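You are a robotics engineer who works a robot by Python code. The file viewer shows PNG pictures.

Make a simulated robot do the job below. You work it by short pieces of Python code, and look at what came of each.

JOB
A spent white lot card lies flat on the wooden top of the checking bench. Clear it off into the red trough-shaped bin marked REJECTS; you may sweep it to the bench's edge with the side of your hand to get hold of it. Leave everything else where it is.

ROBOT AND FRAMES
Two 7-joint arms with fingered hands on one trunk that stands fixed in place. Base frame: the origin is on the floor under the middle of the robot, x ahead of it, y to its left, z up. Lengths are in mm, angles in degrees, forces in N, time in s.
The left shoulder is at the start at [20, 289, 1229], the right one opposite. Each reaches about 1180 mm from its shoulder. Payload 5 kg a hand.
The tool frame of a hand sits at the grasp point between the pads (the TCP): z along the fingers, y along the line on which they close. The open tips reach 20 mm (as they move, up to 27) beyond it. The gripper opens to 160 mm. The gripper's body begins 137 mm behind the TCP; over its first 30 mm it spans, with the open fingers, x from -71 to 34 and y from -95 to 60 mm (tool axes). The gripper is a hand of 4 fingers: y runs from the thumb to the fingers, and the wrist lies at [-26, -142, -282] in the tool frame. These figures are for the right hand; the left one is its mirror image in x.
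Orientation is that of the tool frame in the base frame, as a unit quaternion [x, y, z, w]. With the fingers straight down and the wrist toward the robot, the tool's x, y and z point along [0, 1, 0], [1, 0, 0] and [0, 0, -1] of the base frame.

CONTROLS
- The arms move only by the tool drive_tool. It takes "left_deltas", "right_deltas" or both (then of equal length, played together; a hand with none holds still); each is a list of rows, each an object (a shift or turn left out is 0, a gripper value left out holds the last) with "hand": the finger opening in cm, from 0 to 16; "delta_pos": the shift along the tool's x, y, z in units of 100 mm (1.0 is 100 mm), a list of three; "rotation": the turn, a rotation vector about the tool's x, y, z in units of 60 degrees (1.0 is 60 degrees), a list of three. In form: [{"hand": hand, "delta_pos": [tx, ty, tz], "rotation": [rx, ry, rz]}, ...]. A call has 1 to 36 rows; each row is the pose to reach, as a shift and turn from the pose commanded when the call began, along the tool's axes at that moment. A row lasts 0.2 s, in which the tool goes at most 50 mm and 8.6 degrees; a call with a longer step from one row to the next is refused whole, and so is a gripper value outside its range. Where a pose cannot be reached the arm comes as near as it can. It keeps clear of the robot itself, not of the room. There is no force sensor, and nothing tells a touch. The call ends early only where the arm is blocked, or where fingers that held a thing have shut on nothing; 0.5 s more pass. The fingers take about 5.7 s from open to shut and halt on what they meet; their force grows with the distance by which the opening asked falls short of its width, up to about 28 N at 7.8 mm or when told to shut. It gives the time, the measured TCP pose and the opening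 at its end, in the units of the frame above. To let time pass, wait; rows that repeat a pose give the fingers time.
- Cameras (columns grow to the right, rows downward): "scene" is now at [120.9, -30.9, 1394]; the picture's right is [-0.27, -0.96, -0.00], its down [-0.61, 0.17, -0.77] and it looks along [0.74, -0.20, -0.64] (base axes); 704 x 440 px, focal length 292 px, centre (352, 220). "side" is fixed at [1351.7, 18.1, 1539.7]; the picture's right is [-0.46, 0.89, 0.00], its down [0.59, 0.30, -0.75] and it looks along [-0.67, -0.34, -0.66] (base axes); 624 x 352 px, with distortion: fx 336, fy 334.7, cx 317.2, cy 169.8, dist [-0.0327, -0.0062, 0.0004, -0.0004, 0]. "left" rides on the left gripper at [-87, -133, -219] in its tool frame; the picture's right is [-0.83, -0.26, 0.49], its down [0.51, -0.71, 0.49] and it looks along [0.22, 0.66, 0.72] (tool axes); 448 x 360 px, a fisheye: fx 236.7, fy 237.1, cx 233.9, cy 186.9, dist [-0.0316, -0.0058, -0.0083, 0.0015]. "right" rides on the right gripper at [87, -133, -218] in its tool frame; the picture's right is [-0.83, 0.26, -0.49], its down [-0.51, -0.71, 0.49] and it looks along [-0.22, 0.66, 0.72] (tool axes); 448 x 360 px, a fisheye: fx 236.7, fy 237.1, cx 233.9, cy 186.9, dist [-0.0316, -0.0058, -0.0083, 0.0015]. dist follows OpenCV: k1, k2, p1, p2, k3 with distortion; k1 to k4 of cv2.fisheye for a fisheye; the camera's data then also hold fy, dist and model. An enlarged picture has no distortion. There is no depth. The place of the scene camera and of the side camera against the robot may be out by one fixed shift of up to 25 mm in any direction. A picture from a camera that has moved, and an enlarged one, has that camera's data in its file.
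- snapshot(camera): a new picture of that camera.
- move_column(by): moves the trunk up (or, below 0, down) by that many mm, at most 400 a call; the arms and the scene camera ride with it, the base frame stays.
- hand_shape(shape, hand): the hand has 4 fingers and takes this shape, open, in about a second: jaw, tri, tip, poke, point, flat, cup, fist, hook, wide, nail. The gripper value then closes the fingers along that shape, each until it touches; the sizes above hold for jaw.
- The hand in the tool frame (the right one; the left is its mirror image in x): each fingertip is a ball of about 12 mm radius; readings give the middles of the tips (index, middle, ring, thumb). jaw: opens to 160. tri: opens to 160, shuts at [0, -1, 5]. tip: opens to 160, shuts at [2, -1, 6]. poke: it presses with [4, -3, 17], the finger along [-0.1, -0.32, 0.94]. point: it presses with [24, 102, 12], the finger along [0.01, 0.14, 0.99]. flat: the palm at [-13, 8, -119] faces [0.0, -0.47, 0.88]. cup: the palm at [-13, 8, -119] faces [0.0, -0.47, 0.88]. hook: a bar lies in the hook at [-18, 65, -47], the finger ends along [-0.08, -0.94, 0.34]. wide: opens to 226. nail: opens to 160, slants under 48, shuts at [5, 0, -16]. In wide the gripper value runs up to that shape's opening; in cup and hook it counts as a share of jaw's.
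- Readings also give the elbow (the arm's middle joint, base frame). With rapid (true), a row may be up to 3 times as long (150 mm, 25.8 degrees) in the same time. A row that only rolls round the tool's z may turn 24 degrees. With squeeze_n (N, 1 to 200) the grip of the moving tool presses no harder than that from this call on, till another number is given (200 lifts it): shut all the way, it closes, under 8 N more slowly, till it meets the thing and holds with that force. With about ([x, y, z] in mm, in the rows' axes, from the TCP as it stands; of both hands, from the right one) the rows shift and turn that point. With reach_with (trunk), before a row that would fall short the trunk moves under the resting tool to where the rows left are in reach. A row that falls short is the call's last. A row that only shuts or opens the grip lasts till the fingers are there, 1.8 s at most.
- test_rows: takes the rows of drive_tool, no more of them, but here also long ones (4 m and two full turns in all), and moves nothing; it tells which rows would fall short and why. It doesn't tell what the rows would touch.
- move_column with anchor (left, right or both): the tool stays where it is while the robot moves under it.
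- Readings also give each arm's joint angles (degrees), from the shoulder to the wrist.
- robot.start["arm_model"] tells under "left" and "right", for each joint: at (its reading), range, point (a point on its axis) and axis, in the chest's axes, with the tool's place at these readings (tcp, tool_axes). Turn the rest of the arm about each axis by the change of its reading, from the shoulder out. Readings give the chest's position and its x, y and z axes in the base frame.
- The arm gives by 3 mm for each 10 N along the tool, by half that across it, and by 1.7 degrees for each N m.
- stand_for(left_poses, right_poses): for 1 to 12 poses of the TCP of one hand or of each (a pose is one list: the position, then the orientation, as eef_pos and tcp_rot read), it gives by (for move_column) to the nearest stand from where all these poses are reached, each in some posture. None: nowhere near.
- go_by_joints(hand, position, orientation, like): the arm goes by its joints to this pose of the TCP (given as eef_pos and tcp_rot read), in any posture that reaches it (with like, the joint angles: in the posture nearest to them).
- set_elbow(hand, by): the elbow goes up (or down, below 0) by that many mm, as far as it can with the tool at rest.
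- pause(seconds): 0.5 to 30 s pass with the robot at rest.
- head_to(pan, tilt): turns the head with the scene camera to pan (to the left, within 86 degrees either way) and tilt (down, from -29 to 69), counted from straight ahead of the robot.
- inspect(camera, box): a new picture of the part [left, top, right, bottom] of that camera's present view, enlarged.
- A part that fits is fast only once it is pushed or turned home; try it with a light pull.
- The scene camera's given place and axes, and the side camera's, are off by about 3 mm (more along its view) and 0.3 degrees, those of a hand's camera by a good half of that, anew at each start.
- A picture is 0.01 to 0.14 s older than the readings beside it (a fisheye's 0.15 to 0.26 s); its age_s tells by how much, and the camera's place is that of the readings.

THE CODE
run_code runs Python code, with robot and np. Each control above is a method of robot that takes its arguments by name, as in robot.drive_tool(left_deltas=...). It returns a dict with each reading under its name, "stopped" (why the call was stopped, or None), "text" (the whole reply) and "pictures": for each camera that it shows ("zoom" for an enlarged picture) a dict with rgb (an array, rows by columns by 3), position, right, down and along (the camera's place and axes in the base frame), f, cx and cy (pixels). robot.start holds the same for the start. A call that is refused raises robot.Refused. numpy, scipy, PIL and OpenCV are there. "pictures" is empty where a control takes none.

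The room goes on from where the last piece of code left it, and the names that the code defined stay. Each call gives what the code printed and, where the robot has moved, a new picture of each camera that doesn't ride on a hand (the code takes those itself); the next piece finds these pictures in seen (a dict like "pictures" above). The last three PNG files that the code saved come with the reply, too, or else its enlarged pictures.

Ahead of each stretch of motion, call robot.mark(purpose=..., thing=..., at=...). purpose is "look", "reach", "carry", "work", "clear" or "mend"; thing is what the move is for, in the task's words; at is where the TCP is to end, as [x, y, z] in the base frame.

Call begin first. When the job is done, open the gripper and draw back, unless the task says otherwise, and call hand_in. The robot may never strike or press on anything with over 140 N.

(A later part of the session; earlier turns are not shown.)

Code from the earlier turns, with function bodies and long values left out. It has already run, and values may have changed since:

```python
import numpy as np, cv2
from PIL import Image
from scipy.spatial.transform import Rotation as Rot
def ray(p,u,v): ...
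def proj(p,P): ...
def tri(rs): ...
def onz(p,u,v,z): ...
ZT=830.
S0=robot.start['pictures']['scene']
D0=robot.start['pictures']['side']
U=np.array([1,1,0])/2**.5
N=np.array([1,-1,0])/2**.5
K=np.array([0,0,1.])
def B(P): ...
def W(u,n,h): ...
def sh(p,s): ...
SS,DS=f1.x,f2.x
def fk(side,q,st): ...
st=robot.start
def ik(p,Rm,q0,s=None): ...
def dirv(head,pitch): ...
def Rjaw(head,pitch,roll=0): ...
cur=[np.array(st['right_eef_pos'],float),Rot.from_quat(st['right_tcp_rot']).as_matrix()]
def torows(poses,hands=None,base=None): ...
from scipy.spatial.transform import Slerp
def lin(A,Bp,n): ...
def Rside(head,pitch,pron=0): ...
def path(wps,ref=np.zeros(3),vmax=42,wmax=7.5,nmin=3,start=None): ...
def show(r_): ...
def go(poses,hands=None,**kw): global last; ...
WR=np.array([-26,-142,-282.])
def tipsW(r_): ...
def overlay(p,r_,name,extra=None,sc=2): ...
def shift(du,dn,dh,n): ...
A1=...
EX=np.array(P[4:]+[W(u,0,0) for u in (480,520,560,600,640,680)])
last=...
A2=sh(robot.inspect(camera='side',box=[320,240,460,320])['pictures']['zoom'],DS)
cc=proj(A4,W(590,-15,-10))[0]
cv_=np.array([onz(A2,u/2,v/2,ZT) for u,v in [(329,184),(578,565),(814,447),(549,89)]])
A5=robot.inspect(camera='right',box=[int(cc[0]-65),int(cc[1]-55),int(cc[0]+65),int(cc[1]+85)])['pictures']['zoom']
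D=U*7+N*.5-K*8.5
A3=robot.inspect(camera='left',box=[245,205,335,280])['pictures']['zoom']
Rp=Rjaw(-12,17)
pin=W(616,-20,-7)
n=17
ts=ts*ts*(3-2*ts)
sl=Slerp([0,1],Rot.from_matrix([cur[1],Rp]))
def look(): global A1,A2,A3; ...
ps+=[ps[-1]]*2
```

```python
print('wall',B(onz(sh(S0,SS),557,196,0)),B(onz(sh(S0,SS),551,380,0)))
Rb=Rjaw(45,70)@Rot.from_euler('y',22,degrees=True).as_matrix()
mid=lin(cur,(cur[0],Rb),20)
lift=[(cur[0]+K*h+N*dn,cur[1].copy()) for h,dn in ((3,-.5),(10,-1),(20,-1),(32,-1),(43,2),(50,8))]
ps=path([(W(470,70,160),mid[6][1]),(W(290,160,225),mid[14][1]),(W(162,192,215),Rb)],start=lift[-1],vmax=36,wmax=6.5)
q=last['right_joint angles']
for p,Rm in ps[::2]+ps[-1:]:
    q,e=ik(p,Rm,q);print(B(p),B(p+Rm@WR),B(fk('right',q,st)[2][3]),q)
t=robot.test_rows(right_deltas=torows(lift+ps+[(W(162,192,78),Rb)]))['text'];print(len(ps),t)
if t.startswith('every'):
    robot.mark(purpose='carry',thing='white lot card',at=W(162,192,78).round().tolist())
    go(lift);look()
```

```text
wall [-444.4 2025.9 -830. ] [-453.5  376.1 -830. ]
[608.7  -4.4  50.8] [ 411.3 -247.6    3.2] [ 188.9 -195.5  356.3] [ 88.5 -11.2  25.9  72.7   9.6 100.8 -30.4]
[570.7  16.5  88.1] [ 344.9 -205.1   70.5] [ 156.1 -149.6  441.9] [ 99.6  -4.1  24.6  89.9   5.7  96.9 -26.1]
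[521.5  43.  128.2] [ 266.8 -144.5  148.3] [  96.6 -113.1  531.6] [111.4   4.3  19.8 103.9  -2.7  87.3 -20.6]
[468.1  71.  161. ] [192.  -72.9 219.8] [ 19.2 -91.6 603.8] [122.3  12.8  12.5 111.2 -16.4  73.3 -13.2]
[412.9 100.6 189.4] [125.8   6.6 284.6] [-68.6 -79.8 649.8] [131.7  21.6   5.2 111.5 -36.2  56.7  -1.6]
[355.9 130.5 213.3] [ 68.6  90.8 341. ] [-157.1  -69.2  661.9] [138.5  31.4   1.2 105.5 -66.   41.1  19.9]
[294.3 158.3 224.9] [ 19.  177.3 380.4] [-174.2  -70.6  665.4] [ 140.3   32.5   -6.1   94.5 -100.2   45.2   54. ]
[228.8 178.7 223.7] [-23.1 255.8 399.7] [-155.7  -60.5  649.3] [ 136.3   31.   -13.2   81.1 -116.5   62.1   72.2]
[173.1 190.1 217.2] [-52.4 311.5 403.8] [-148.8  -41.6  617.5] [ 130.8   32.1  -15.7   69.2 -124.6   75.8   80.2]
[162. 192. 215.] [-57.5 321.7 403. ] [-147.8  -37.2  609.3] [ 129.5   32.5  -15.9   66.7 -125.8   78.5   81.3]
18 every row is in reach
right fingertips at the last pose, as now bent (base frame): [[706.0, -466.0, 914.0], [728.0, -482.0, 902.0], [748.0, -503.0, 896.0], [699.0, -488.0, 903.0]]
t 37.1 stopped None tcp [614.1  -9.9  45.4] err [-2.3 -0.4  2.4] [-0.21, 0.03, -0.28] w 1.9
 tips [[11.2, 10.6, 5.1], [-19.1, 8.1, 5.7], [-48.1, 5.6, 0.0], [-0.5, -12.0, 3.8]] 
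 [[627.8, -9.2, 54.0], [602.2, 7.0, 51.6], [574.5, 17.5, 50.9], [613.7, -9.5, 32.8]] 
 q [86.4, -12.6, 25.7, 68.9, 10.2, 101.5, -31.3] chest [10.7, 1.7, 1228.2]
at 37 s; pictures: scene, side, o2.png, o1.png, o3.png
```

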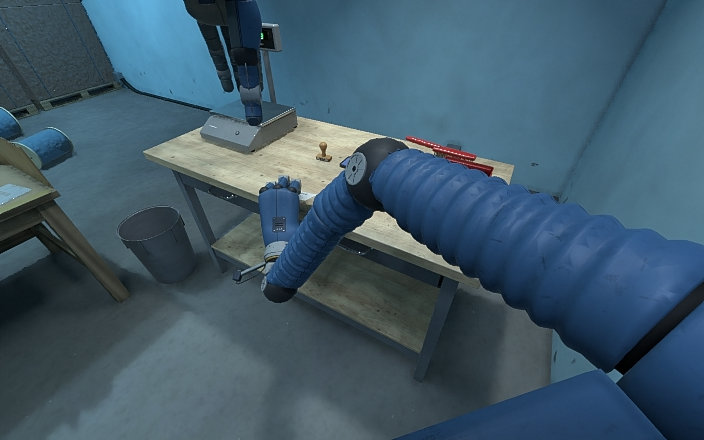

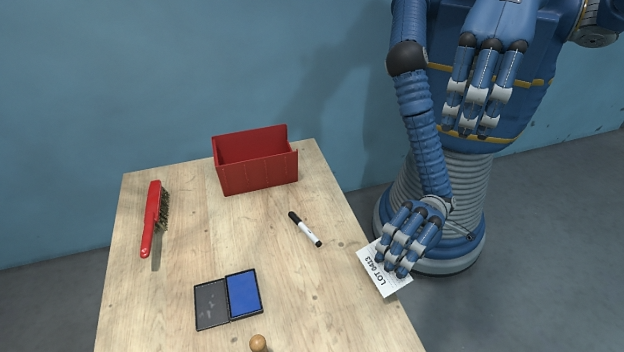

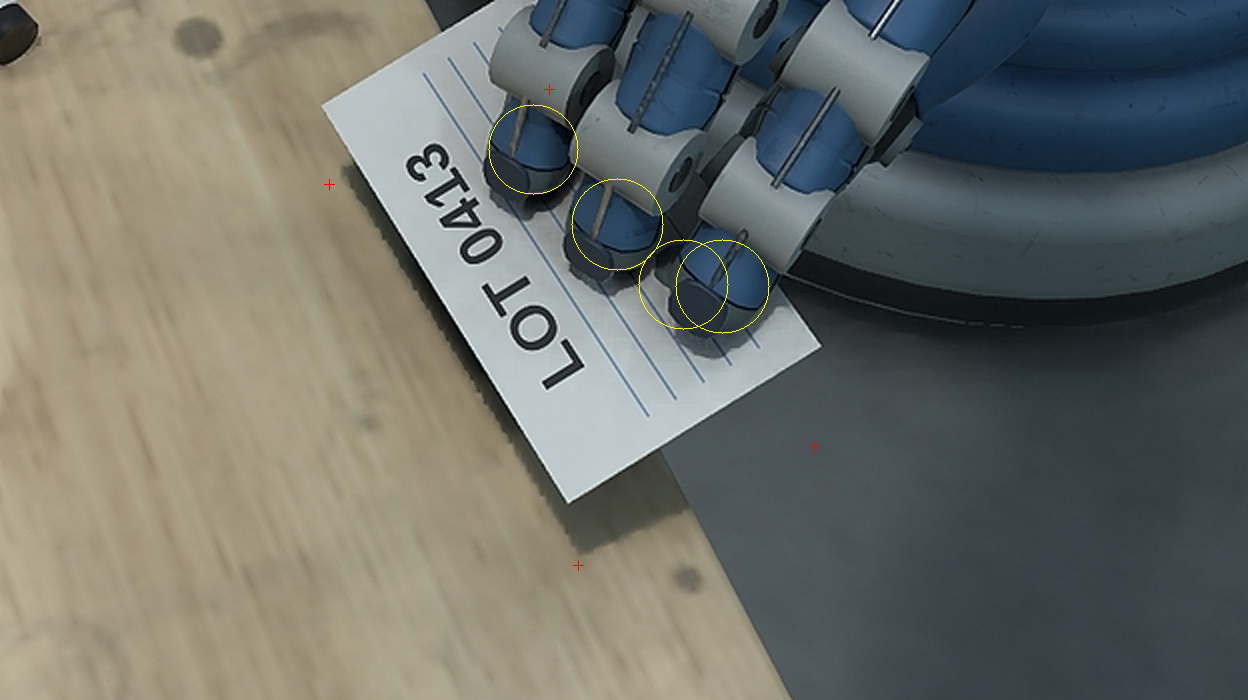

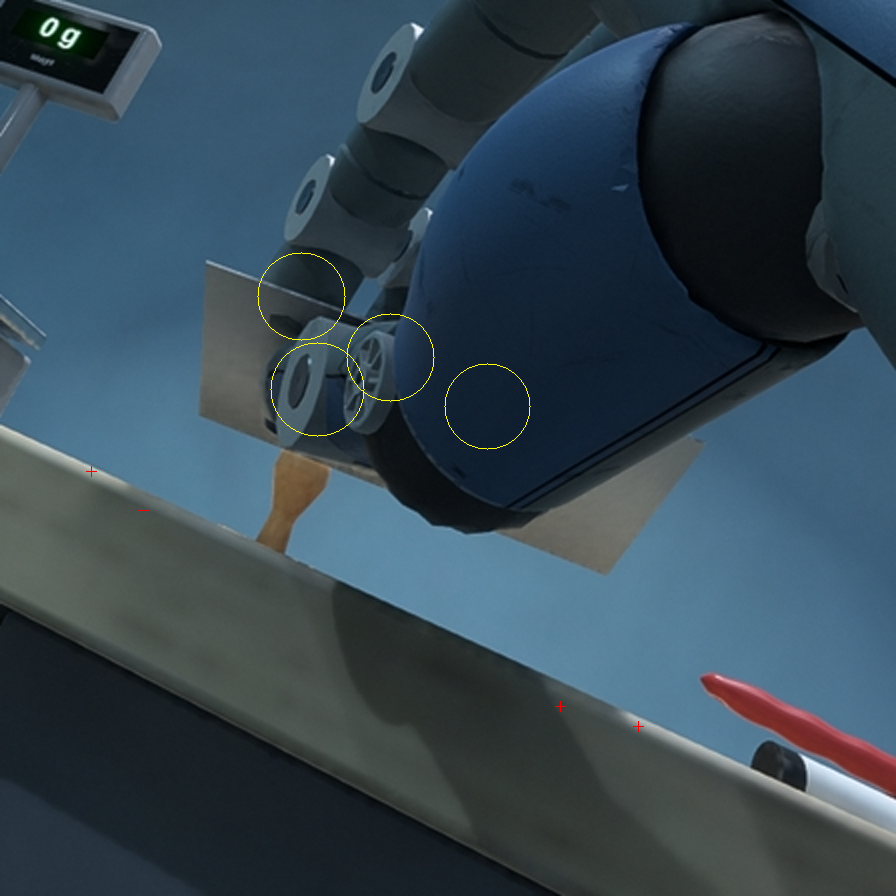

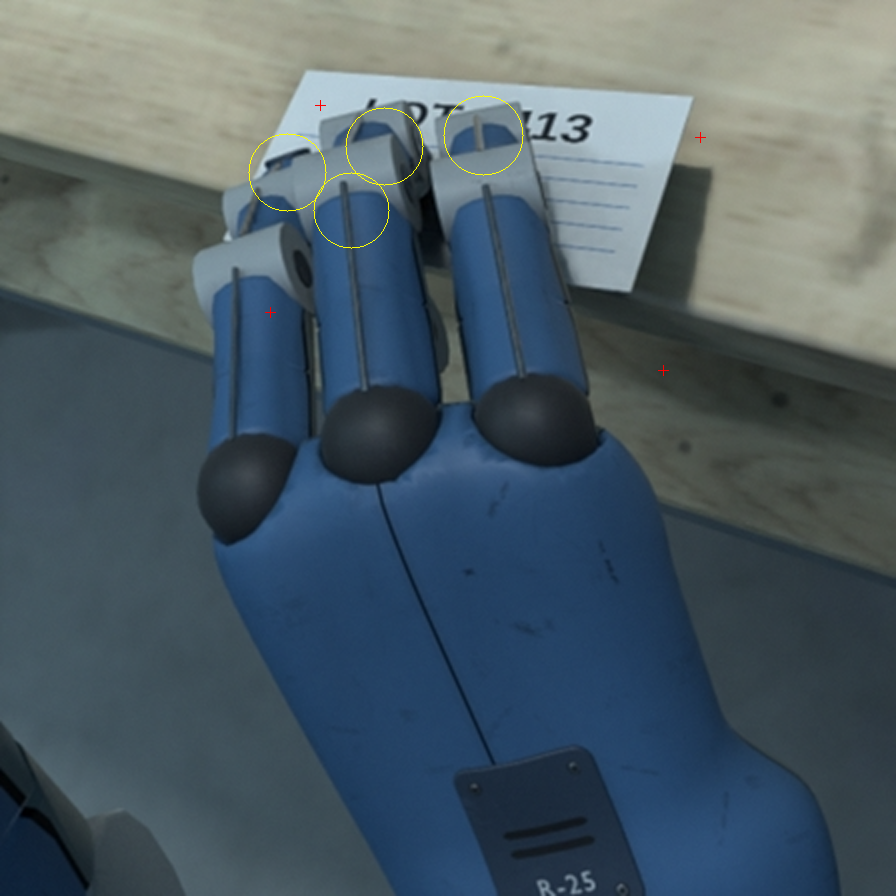

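```python
pm=np.array(last['right_eef_pos']);Rm_=Rot.from_quat(last['right_tcp_rot']).as_matrix()
CT=[]
for rs in ([(A1,608,574),(sh(A2,D),321,105),(sh(A3,D),689,93)],[(A1,199,413),(sh(A2,D),569,503),(sh(A3,D),303,66)],[(A1,207,261),(sh(A2,D),821,347)],[(A1,704,440),(sh(A3,D),627,286)]):
    X,e=tri([ray(p,u/2,v/2) for p,u,v in rs]);CT.append(Rm_.T@(X-pm));print(B(X),CT[-1],np.array(e))
CT=np.array(CT);CT[3]=CT[0]+CT[2]-CT[1]
for hd,pi,ty in ((45,70,22),(45,62,22),(48,60,22)):
    Rt=Rjaw(hd,pi)@Rot.from_euler('y',ty,degrees=True).as_matrix();print(hd,pi,(CT@Rt.T@np.stack([U,N,K],1)).round().tolist())
```

```text
[529.8  55.6  26.8] [-106.2  -15.3   14.7] [1.4 2.2 2.1]
[654.6  39.9  21.3] [ 7.3 -4.3 68.1] [2.  2.1 1.9]
[648.9 -26.9  49.1] [38.5  5.   3.2] [0.5 0.5]
[522.3 -16.5  52.8] [-73.6  -9.3 -54.9] [1.3 1.3]
45 70 [[4.0, 93.0, -55.0], [17.0, -32.0, -58.0], [1.0, -37.0, 12.0], [-12.0, 88.0, 15.0]]
45 62 [[12.0, 93.0, -54.0], [25.0, -32.0, -55.0], [-1.0, -37.0, 12.0], [-14.0, 88.0, 13.0]]
48 60 [[18.0, 92.0, -54.0], [25.0, -34.0, -54.0], [-3.0, -37.0, 12.0], [-10.0, 89.0, 13.0]]
at 37 s; pictures: none, as the robot has not moved
```

```python
Rb=Rjaw(47,67)@Rot.from_euler('y',22,degrees=True).as_matrix()
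mid=lin(cur,(cur[0],Rb),20)
ps=path([(W(480,75,150),mid[6][1]),(W(295,160,210),mid[14][1]),(W(160,192,196),Rb)],vmax=34,wmax=6)
go(ps)
rim=np.array([W(211.5,111.5,123),W(212,340,123),W(66.5,340,123),W(66.5,111.5,123)])
def lookb():
    global A1,A2,A3
    A2=sh(robot.inspect(camera='side',box=[170,90,360,200])['pictures']['zoom'],DS);overlay(sh(A2,D),last,'o2.png',rim+D)
    A1=robot.snapshot(camera='right')['pictures']['right'];overlay(A1,last,'o1.png',rim+D)
    A3=sh(robot.inspect(camera='scene',box=[380,110,560,250])['pictures']['zoom'],SS);overlay(sh(A3,D),last,'o3.png',rim+D)
lookb()
```

```text
t: 42.6
left_eef_pos: [705.5, -5.5, 1218.7]
left_tcp_rot: [0.707, 0.708, -0.001, -0.001]
left_gripper_width: 159.6
left_shape: jaw
left_fingertips: [[-10.6, 91.2, 4.7], [19.3, 92.2, 6.2], [47.5, 93.0, -0.3], [-0.9, -93.0, 2.0]]
left_joint angles: [139.2, 13.8, 60.3, 90.6, 102.6, 63.7, -109.2]
left_elbow: [320.0, 367.5, 1552.3]
right_eef_pos: [706.2, -481.5, 1029.2]
right_tcp_rot: [0.316, 0.909, 0.251, -0.102]
right_gripper_width: 0.0
right_shape: jaw
right_fingertips: [[10.8, 9.5, 5.4], [-19.4, 7.4, 5.4], [-47.3, 9.4, -0.1], [-0.2, -11.8, 3.0]]
right_joint angles: [126.3, 31.5, -18.3, 65.9, -120.4, 82.8, 75.8]
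right_elbow: [340.3, -532.8, 1423.7]
right joints allow a turn about the tool's z of: [100.0, -40.0]
trunk travel left (down, up): [-231.0, 459.0]
chest position: [10.5, -4.3, 1227.8]
chest axes: [[1.0, 0.0, -0.008], [0.0, 1.0, 0.0032], [0.008, -0.0032, 1.0]]
head pan, tilt: [-15.5, 39.2]
stopped in row 19 (right hand): the held thing left the tool; the commanded pose is now the measured one
t 42.6 stopped stopped in row 19 (right hand): the held thing left the tool; the commanded pose is now the measured one tcp [158.9 189.3 199.2] err [0. 0. 0.] [0.0, 0.0, 0.0] w 0.0
 tips [[10.8, 9.5, 5.4], [-19.4, 7.4, 5.4], [-47.3, 9.4, -0.1], [-0.2, -11.8, 3.0]] 
 [[167.6, 177.0, 202.0], [171.1, 204.9, 190.8], [176.1, 232.6, 186.7], [149.1, 188.8, 191.9]] 
 q [126.3, 31.5, -18.3, 65.9, -120.4, 82.8, 75.8] chest [10.5, -4.3, 1227.8]
at 43 s; pictures: scene, side, o2.png, o1.png, o3.png
```

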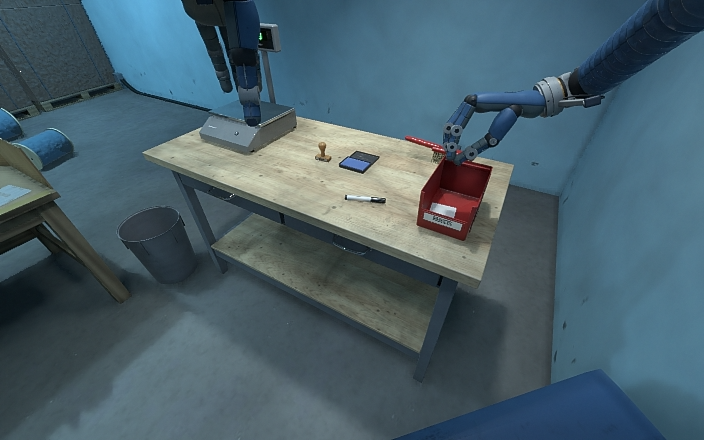

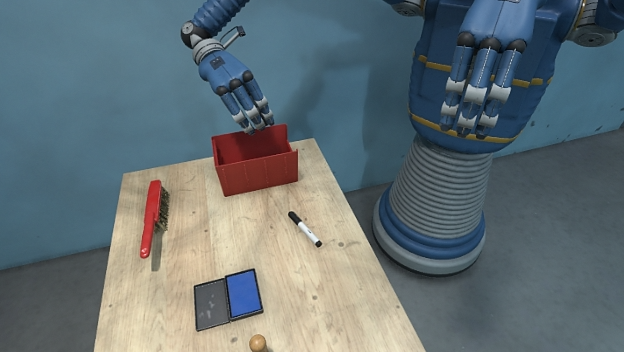

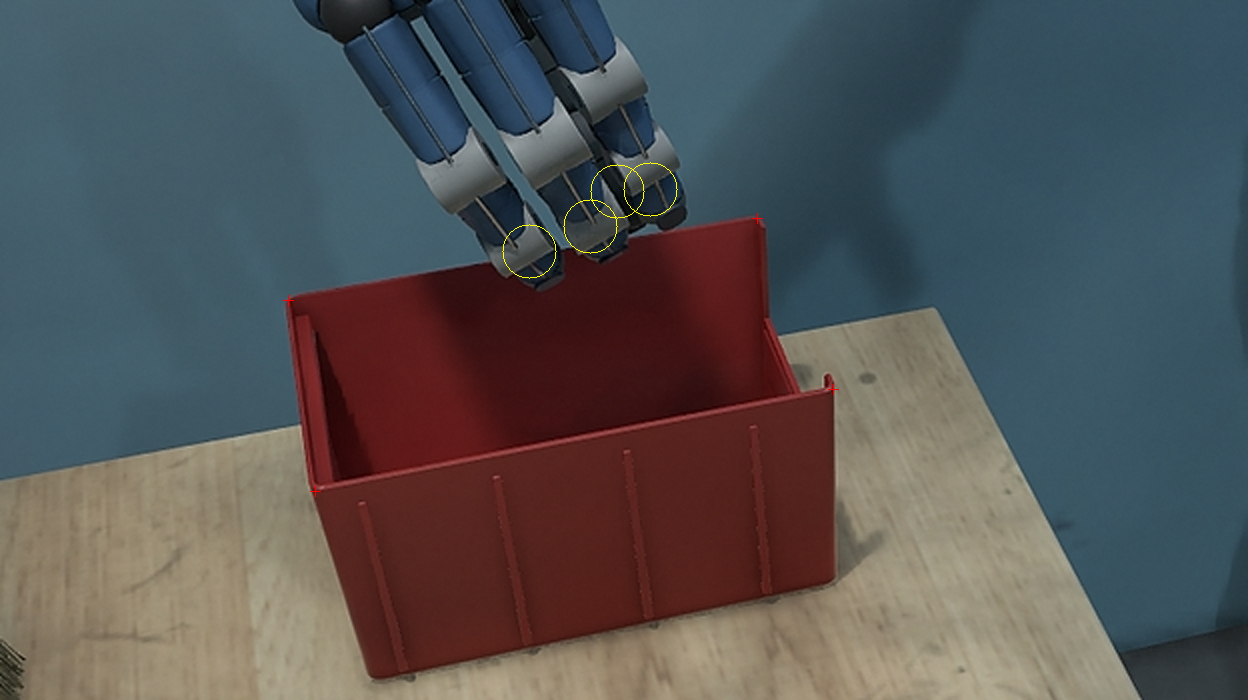

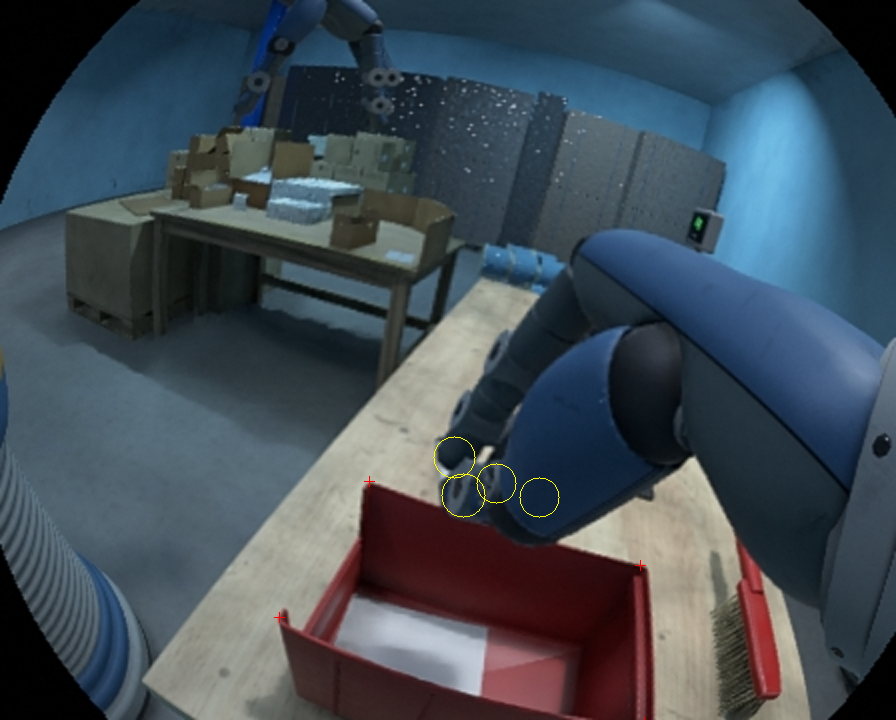

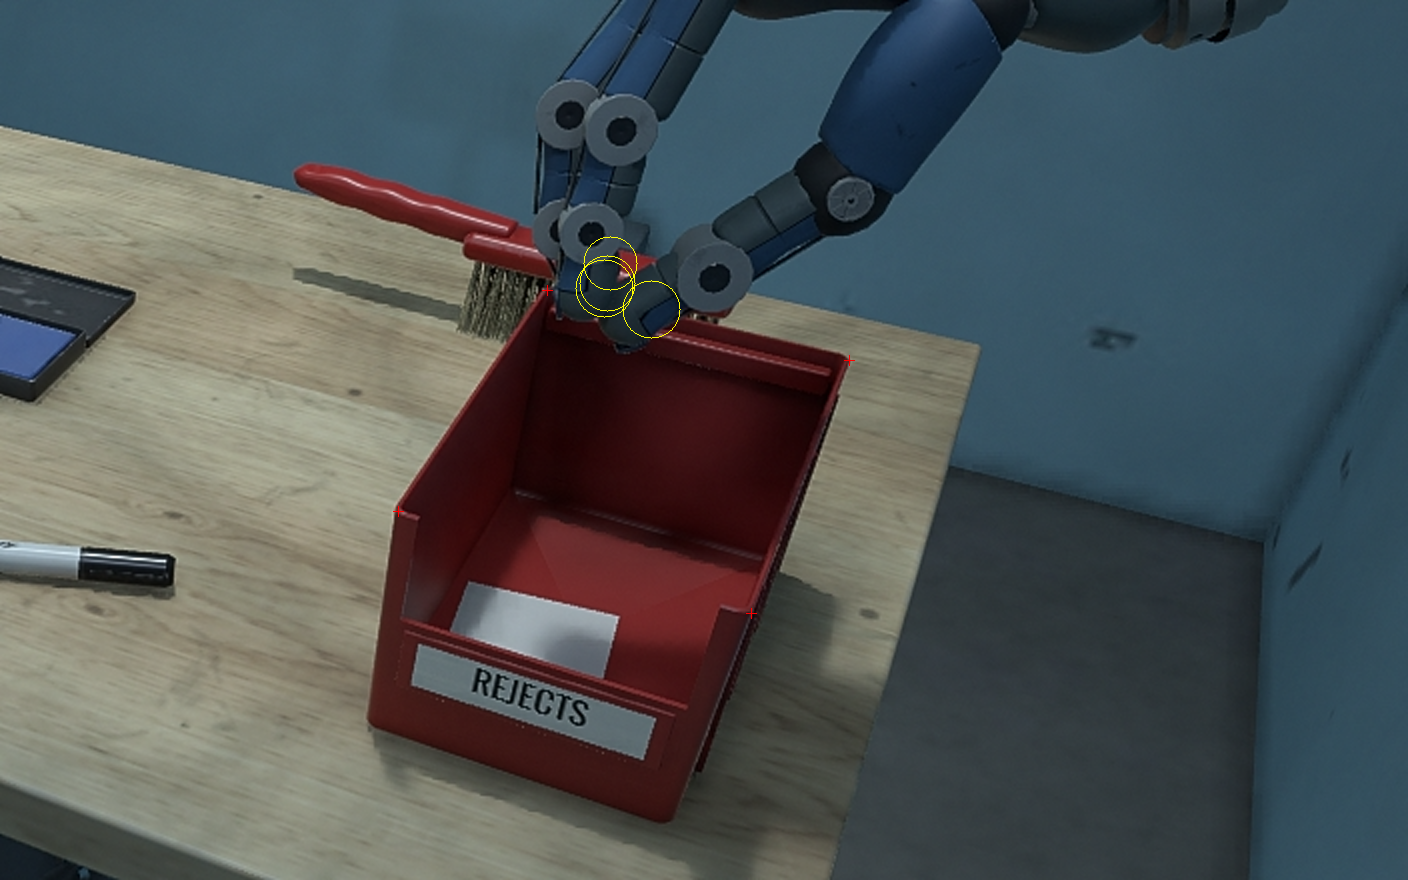

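```python
end=W(110,120,330);Re=Rjaw(32,72)@Rot.from_euler('y',10,degrees=True).as_matrix()
robot.mark(purpose='clear',thing='white lot card',at=end.round().tolist())
ps=path([(end,Re)],nmin=10)
t=robot.test_rows(right_deltas=torows(ps))['text'];print(t)
if t.startswith('every'): go(ps,hands=[9]*len(ps),squeeze_n=200)
F1=robot.inspect(camera='scene',box=[380,130,540,300])['pictures']['zoom'];Image.fromarray(F1['rgb']).save('o1.png')
F2=robot.snapshot(camera='side')['pictures']['side']
Image.fromarray(np.vstack([D0['rgb'],F2['rgb']])).save('o2.png')
F3=robot.snapshot(camera='right')['pictures']['right'];Image.fromarray(F3['rgb']).resize((896,720)).save('o3.png')
```

```text
every row is in reach
right fingertips at the last pose, as now bent (base frame): [[625.0, -451.0, 1159.0], [640.0, -476.0, 1153.0], [657.0, -501.0, 1154.0], [613.0, -473.0, 1153.0]]
t 45.4 stopped None tcp [111.6 119.4 329.8] err [ 0.7  1.5 -0.2] [-0.04, -0.07, -0.02] w 89.0
 tips [[10.3, 56.8, 6.0], [-20.3, 58.3, 7.5], [-48.7, 57.8, -0.6], [1.0, -59.5, 4.8]] 
 [[168.0, 120.9, 343.5], [164.7, 150.8, 337.5], [156.7, 179.1, 340.3], [58.2, 105.2, 307.0]] 
 q [160.1, 17.5, -34.0, 103.1, -114.6, 60.1, 71.6] chest [9.0, -2.1, 1227.5]
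at 45 s; pictures: scene, side, o1.png, o2.png, o3.png
```

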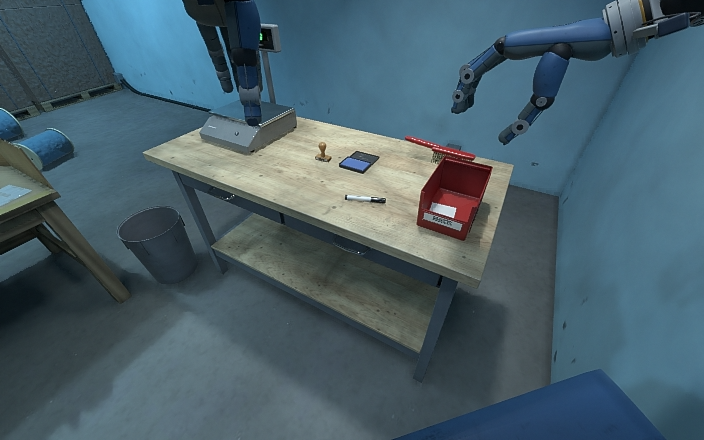

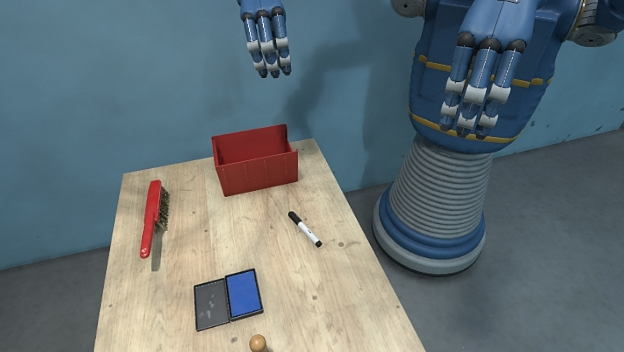

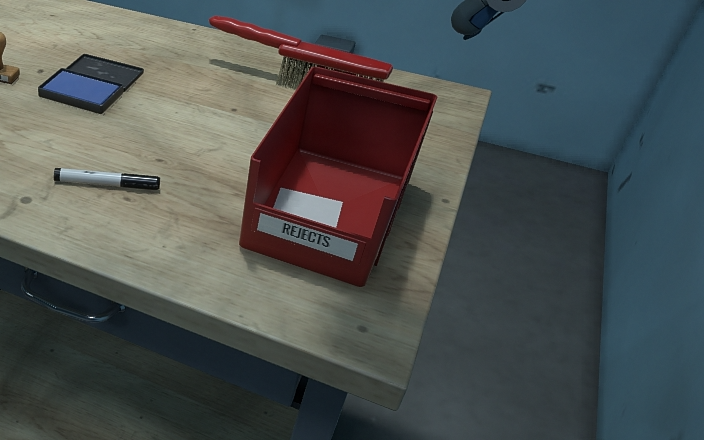

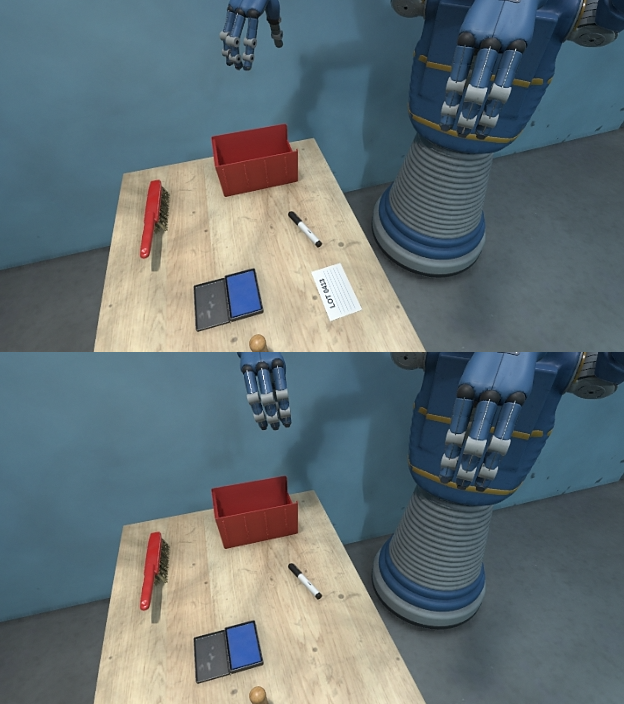

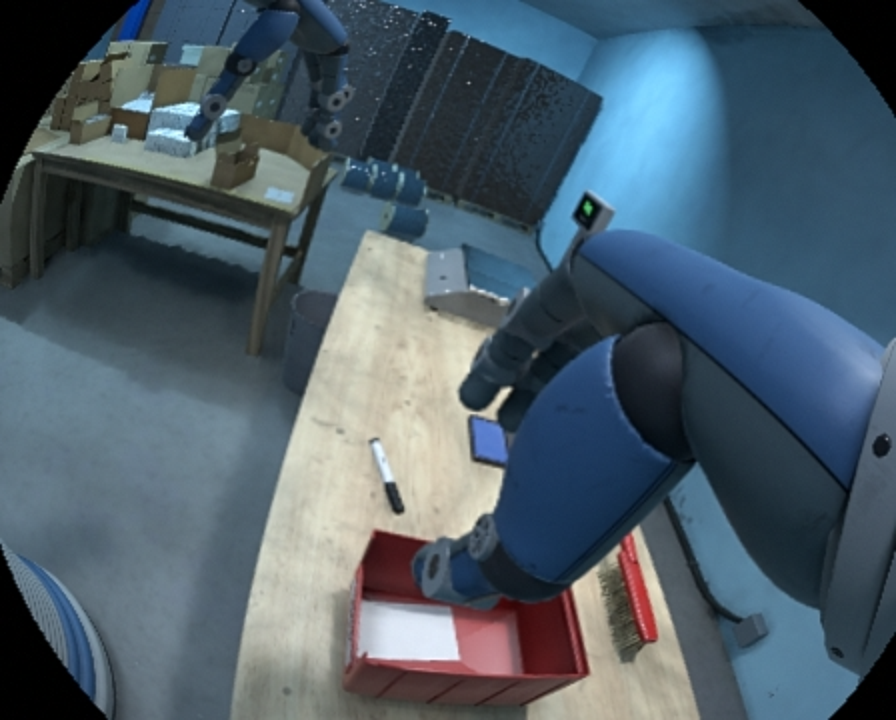

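Request:
hand_in()

```text
Handed in.
```

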